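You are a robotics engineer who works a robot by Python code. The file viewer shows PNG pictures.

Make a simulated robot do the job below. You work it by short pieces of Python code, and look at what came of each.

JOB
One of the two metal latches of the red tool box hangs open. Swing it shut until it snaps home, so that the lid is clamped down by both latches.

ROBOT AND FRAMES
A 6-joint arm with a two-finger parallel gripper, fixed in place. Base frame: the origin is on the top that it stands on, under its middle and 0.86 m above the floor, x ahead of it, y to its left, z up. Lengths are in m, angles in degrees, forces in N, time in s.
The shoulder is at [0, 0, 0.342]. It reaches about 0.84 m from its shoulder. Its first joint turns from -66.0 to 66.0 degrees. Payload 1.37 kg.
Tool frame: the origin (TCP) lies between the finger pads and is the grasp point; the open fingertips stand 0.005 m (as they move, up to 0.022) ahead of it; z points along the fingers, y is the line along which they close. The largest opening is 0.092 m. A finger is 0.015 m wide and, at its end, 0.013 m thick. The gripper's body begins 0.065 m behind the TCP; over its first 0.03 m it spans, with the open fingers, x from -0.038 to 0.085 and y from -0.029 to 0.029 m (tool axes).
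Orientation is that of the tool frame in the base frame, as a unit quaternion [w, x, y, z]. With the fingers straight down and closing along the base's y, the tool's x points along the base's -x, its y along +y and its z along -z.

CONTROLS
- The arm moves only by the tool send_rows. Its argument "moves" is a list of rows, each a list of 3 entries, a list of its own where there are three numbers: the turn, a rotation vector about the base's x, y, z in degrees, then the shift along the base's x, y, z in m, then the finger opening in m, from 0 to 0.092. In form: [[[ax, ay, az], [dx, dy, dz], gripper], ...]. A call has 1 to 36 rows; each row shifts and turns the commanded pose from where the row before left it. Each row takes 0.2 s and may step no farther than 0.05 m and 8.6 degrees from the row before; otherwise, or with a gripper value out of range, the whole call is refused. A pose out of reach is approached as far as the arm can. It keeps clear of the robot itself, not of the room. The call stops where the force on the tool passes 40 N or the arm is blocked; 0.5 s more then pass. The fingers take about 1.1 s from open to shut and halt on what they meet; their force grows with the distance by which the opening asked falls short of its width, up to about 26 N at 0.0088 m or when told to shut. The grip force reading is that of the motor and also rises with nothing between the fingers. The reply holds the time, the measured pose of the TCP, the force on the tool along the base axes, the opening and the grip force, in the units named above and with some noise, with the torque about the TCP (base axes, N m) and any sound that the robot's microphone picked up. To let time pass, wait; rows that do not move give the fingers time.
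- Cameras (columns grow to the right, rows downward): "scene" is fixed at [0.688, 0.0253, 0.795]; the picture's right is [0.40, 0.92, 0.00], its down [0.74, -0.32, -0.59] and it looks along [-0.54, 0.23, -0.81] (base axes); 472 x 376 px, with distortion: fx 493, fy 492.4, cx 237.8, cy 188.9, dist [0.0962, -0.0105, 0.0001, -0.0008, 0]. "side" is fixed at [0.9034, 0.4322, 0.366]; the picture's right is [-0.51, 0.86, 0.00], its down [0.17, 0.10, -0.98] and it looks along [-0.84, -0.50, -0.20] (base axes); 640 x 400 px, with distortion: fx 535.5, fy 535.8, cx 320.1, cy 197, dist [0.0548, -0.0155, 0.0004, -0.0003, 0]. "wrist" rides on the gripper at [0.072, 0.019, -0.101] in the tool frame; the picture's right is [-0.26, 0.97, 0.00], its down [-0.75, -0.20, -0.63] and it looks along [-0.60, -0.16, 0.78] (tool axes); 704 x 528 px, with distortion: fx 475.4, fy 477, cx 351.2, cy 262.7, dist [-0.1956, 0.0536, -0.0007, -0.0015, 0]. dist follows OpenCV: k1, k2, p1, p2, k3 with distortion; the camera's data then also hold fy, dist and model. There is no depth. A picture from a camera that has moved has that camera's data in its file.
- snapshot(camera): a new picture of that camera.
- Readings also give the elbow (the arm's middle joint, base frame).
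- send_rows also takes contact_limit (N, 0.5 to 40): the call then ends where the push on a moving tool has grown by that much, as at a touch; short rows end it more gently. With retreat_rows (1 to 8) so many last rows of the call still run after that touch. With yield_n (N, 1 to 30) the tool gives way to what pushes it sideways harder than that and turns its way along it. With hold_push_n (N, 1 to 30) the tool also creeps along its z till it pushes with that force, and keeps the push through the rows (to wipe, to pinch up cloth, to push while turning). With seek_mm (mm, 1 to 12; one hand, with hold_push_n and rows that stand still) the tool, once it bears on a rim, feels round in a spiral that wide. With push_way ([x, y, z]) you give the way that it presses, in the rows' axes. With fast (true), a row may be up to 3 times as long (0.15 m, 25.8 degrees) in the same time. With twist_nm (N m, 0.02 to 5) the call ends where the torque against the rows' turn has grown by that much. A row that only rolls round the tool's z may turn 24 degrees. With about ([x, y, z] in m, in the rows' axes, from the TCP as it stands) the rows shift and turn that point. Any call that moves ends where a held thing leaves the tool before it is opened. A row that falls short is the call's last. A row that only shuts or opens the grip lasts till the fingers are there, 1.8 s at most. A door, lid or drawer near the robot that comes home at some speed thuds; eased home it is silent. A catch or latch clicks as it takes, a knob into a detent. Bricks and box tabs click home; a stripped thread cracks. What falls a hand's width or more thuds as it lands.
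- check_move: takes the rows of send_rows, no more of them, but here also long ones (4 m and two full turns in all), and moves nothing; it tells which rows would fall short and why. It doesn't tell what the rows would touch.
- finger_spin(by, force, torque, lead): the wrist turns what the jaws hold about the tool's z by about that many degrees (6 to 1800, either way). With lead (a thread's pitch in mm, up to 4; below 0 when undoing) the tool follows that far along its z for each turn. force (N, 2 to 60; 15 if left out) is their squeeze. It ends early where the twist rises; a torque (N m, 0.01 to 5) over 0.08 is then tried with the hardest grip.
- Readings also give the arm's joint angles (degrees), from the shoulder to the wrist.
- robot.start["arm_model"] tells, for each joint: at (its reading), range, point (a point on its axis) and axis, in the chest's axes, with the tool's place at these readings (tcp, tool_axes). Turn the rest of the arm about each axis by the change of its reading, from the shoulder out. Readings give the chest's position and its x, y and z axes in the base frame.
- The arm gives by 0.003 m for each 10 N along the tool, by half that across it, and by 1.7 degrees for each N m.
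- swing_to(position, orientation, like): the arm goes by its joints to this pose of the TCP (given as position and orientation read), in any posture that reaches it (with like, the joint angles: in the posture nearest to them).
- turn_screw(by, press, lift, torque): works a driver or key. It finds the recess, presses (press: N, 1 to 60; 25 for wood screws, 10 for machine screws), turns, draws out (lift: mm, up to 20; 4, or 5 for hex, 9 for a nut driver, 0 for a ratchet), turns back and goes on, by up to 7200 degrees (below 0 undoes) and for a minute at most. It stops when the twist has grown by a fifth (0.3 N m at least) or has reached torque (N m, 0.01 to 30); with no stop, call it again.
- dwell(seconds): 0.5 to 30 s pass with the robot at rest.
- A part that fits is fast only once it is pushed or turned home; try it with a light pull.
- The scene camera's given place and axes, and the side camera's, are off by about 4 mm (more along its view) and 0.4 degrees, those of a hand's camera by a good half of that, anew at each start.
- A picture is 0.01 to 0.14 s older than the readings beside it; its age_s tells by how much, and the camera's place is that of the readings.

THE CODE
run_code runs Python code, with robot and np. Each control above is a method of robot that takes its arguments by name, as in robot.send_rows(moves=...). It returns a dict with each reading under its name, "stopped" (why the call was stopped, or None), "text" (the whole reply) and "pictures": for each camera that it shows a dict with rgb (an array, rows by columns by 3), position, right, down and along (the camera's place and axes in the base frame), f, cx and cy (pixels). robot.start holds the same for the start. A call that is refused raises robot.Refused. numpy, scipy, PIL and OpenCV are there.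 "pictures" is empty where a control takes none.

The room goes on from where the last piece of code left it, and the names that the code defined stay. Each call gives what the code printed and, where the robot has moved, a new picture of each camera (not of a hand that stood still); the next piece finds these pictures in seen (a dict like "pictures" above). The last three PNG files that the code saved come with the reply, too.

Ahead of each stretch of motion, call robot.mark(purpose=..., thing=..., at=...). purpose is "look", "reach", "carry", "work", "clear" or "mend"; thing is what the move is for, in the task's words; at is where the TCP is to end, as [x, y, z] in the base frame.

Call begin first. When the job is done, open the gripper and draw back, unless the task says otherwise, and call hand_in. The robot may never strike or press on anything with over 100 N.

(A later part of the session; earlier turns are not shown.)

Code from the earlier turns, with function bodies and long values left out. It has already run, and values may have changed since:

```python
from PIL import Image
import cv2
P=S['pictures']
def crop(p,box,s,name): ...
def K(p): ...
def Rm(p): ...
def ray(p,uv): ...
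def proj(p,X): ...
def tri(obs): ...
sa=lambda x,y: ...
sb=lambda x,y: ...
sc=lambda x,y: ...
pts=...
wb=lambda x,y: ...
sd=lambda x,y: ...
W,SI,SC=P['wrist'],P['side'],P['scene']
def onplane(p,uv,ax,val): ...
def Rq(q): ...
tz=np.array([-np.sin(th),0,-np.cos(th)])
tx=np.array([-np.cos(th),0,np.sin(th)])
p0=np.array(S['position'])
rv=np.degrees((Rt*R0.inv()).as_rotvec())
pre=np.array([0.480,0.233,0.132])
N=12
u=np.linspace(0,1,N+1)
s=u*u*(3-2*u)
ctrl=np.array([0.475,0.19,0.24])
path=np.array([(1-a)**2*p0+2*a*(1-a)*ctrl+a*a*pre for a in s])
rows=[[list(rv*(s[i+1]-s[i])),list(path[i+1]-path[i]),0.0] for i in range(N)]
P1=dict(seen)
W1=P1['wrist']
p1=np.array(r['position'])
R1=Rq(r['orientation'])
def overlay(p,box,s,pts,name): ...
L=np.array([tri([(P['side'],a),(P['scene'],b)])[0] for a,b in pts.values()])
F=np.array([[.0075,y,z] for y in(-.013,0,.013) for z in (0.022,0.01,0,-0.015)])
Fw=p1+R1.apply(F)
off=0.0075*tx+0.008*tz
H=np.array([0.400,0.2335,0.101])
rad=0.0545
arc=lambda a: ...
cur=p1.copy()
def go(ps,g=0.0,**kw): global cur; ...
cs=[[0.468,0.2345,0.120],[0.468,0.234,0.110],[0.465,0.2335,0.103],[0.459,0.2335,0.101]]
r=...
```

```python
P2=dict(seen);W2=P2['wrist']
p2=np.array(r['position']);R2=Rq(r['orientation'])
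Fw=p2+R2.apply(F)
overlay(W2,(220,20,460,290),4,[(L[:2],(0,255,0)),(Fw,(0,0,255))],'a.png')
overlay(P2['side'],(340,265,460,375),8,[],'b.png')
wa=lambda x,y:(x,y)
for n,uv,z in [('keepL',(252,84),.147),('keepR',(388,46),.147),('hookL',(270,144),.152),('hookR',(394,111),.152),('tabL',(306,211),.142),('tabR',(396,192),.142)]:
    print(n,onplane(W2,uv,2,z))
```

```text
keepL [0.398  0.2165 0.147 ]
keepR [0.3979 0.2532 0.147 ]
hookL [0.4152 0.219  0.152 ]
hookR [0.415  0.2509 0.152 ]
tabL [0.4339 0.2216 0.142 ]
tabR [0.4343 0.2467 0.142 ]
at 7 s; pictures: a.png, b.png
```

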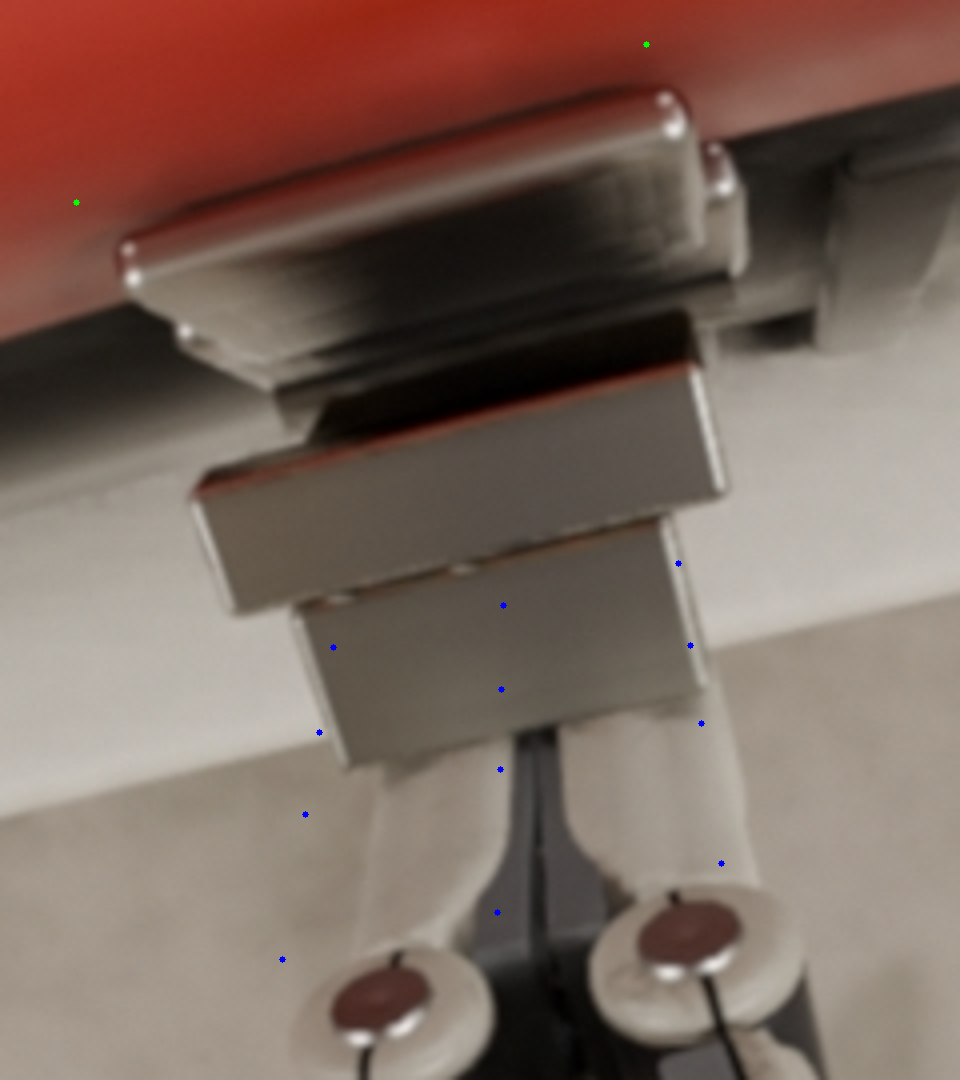

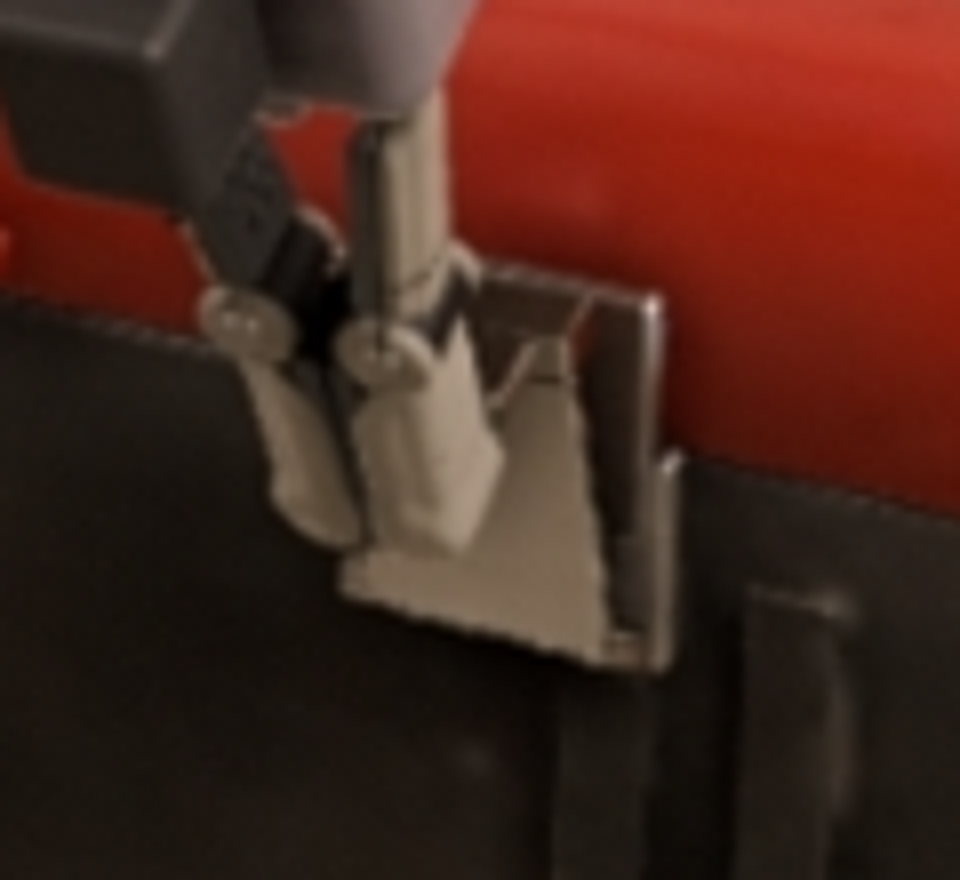

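```python
r=go([arc(a)-off for a in [56,60,63.5,66.5,69,71,72.5,74,75]],contact_limit=18)
```

```text
t: 8.8
position: [0.4262, 0.2328, 0.1548]
orientation: [-0.255, -0.002, 0.967, 0.0]
ft_force: [2.2, 0.3, 0.3]
ft_torque: [0.0, -0.04, 0.0]
grip_width: 0.0002
grasp_force: 19.7
joint angles: [-24.1, 62.9, 0.0, 66.2, 11.9, 78.4, 18.7]
elbow: [0.3032, 0.1324, 0.4755]
joints allow a turn about the tool's z of: [150.0, -190.0]
chest position: [-0.0006, -0.0007, 0.3412]
chest axes: [[1.0, 0.0, 0.0], [0.0, 1.0, 0.0], [0.0, 0.0, 1.0]]
heard: click
cmd [0.4246 0.2335 0.1568]
at 9 s; pictures: scene, wrist, side
```

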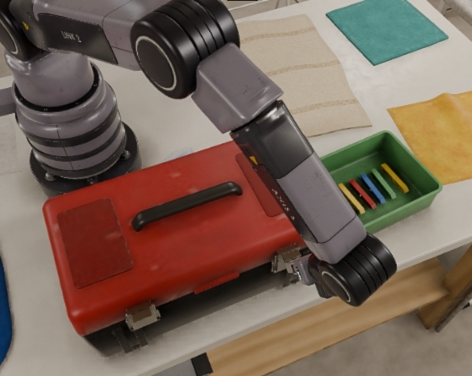

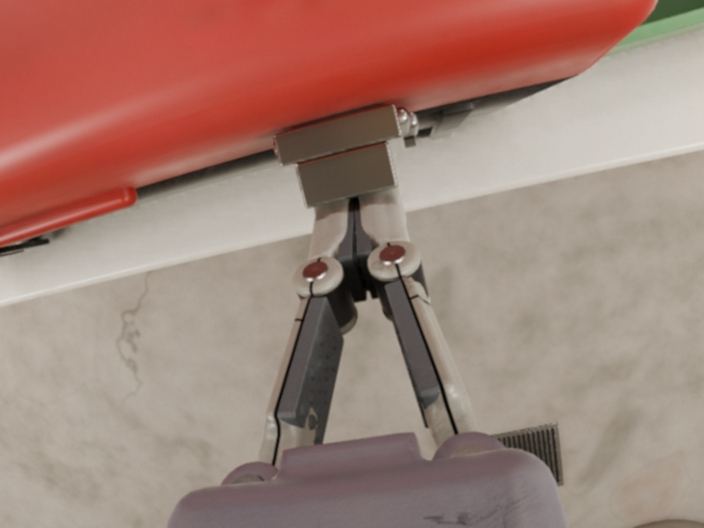

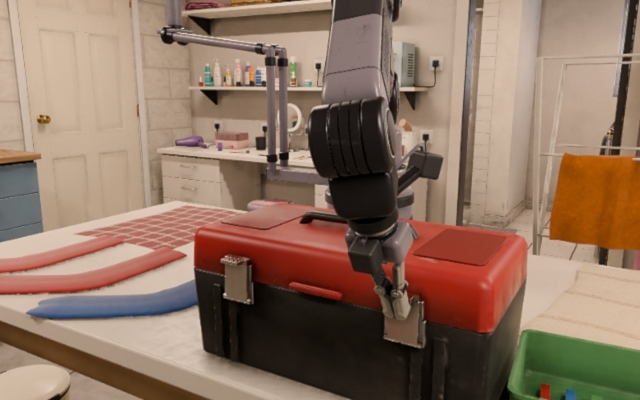

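```python
P3=dict(seen);W3=P3['wrist']
overlay(W3,(240,70,460,270),4,[],'a.png')
overlay(P3['side'],(340,265,460,375),8,[],'b.png')
for n,uv,z in [('hookL',(276,136),.155),('hookR',(395,104),.155),('hookL2',(283,166),.155),('hookR2',(401,136),.155),('tabL',(306,207),.153),('tabR',(396,185),.153)]:
    print(n,onplane(W3,uv,2,z))
for uv,z in [((170,285),.155),((665,120),.155),((338,580),.153),((712,470),.153)]:
    print(uv,onplane(W,wb(*uv),2,z))
d=np.abs(P3['side']['rgb'].astype(int)-P['side']['rgb']).clip(0,85)*3
Image.fromarray(d.astype(np.uint8)).save('c.png')
```

```text
hookL [0.3938 0.2197 0.155 ]
hookR [0.3934 0.2517 0.155 ]
hookL2 [0.4019 0.2196 0.155 ]
hookR2 [0.4017 0.2514 0.155 ]
tabL [0.4138 0.2226 0.153 ]
tabR [0.4135 0.2474 0.153 ]
(170, 285) [ 0.3955 -0.0048  0.155 ]
(665, 120) [0.3951 0.0266 0.155 ]
(338, 580) [ 0.416  -0.0021  0.153 ]
(712, 470) [0.4161 0.0225 0.153 ]
at 9 s; pictures: a.png, b.png, c.png
```

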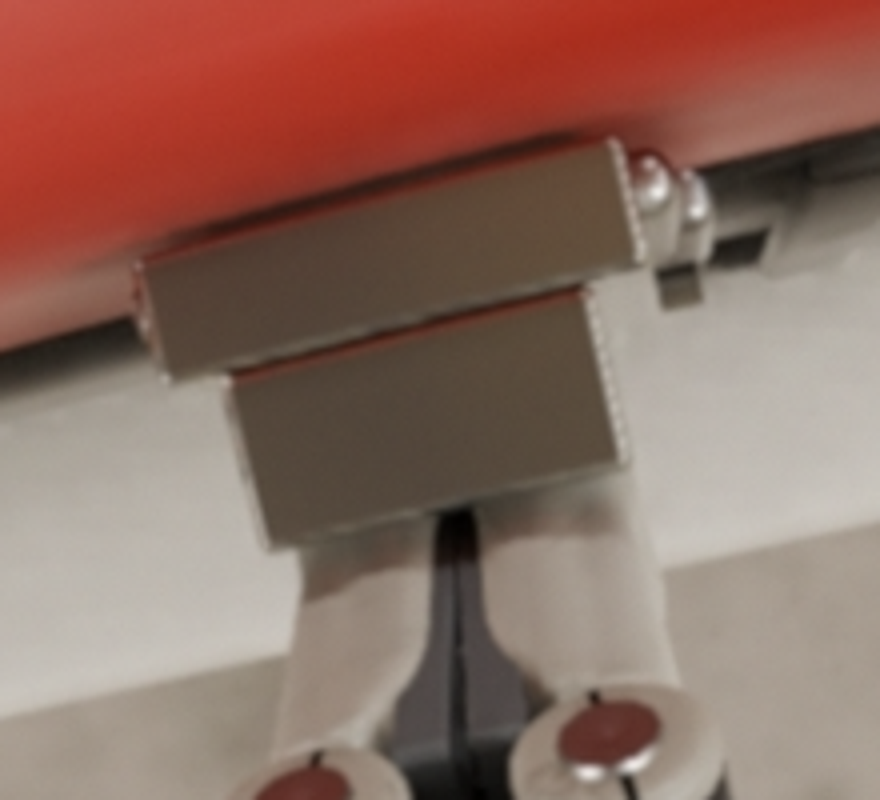

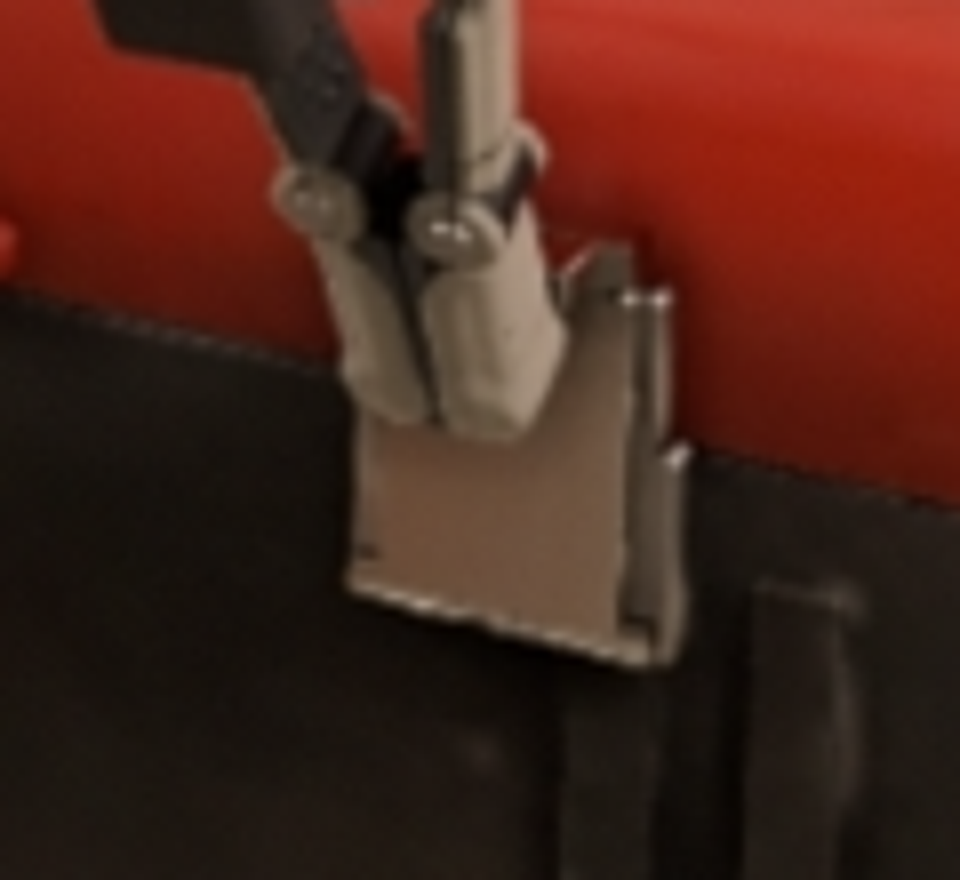

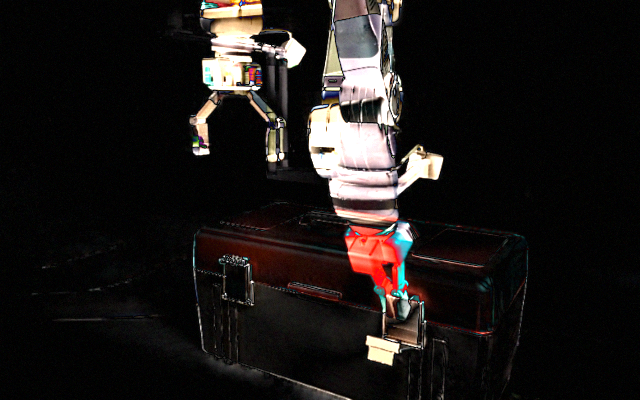

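```python
a0=cur.copy();a2=np.array([0.475,0.2335,0.255]);a1=a0+np.array([0.04,0,0.015])
robot.mark(purpose='clear',thing='shut latch of the red tool box',at=list(a2))
N=8;u=np.linspace(0,1,N+1);s=u*u*(3-2*u)
path=np.array([(1-a)**2*a0+2*a*(1-a)*a1+a*a*a2 for a in s])
rows=[[[0,0,0],list(path[i+1]-path[i]),0.0 if i<3 else 0.092] for i in range(N)]
r=robot.send_rows(moves=rows);print(r['text']);cur=a2
P4={c:robot.snapshot(camera=c)['pictures'][c] for c in('side','scene','wrist')}
overlay(P4['side'],(190,230,470,380),4,[],'a.png')
overlay(P4['wrist'],(0,0,704,300),2,[],'b.png')
```

```text
t: 10.7
position: [0.476, 0.2321, 0.254]
orientation: [-0.257, 0.001, 0.966, -0.002]
ft_force: [-0.6, -0.4, 0.0]
ft_torque: [0.0, 0.0, -0.03]
grip_width: 0.092
grasp_force: 0.1
joint angles: [-22.1, 65.1, 0.0, 39.5, 11.0, 103.2, 22.2]
elbow: [0.3121, 0.1287, 0.465]
joints allow a turn about the tool's z of: [150.0, -190.0]
chest position: [-0.0006, -0.0007, 0.3412]
chest axes: [[1.0, 0.0, 0.0], [0.0, 1.0, 0.0], [0.0, 0.0, 1.0]]
at 11 s; pictures: scene, wrist, side, a.png, b.png
```

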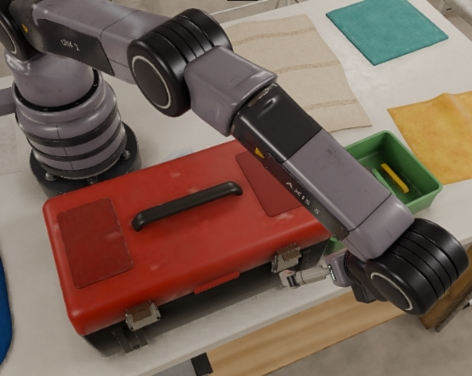

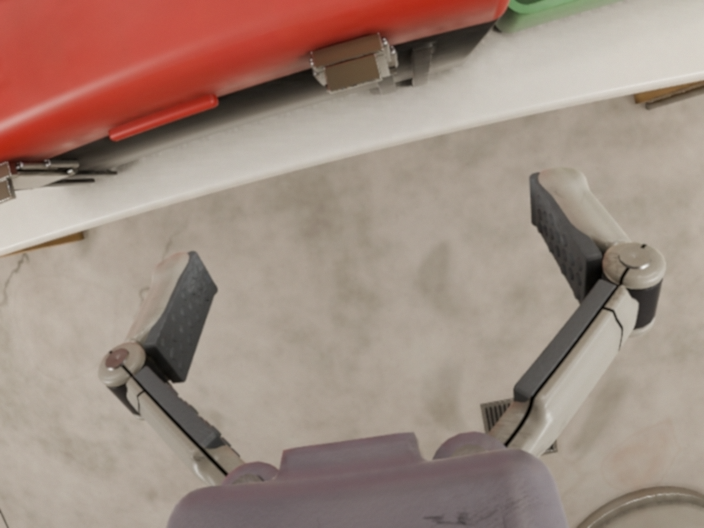

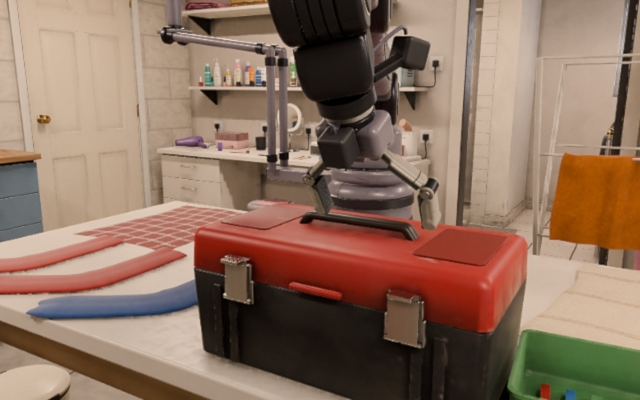

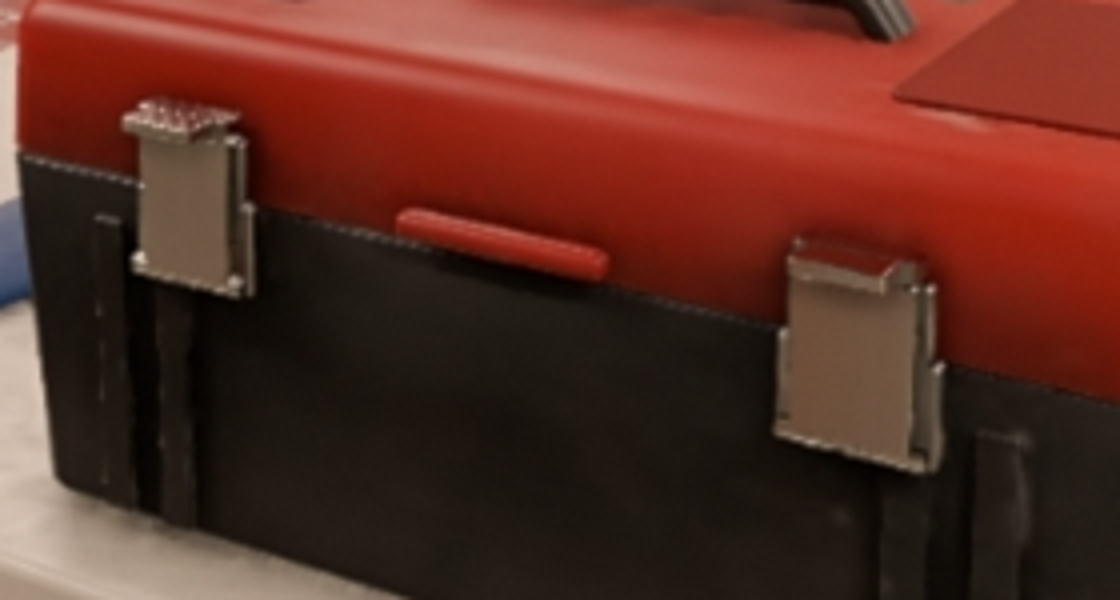

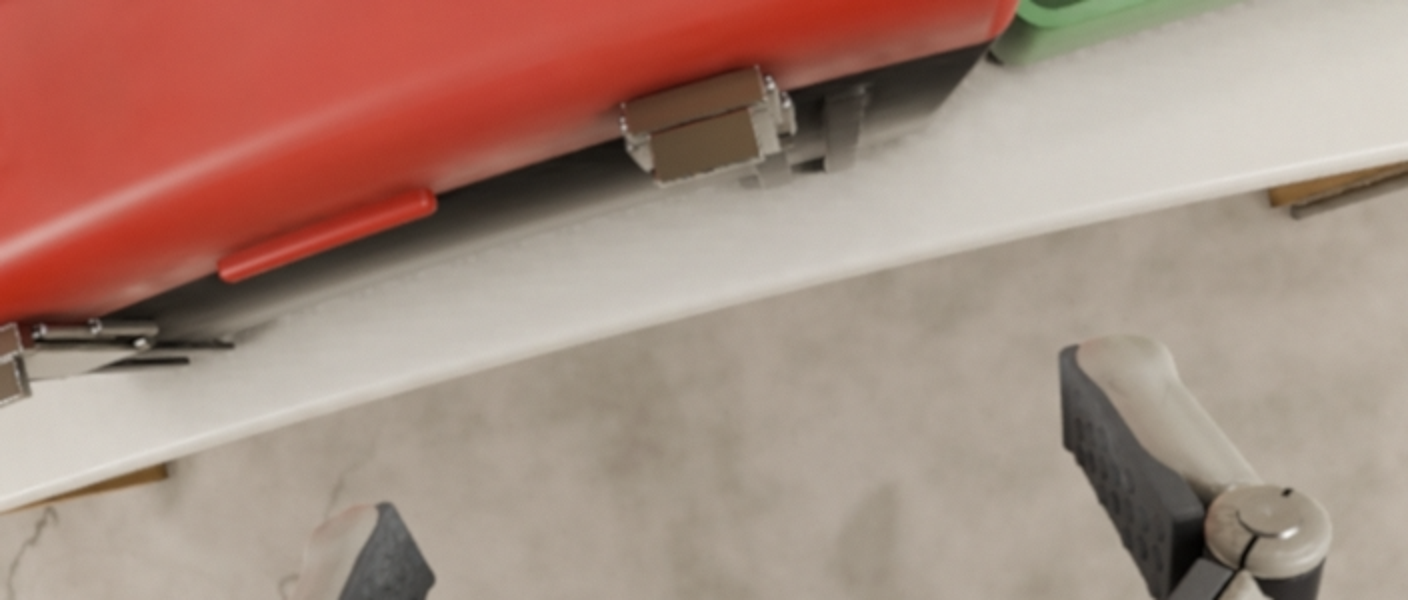

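Request:
hand_in()

```text
Handed in.
```

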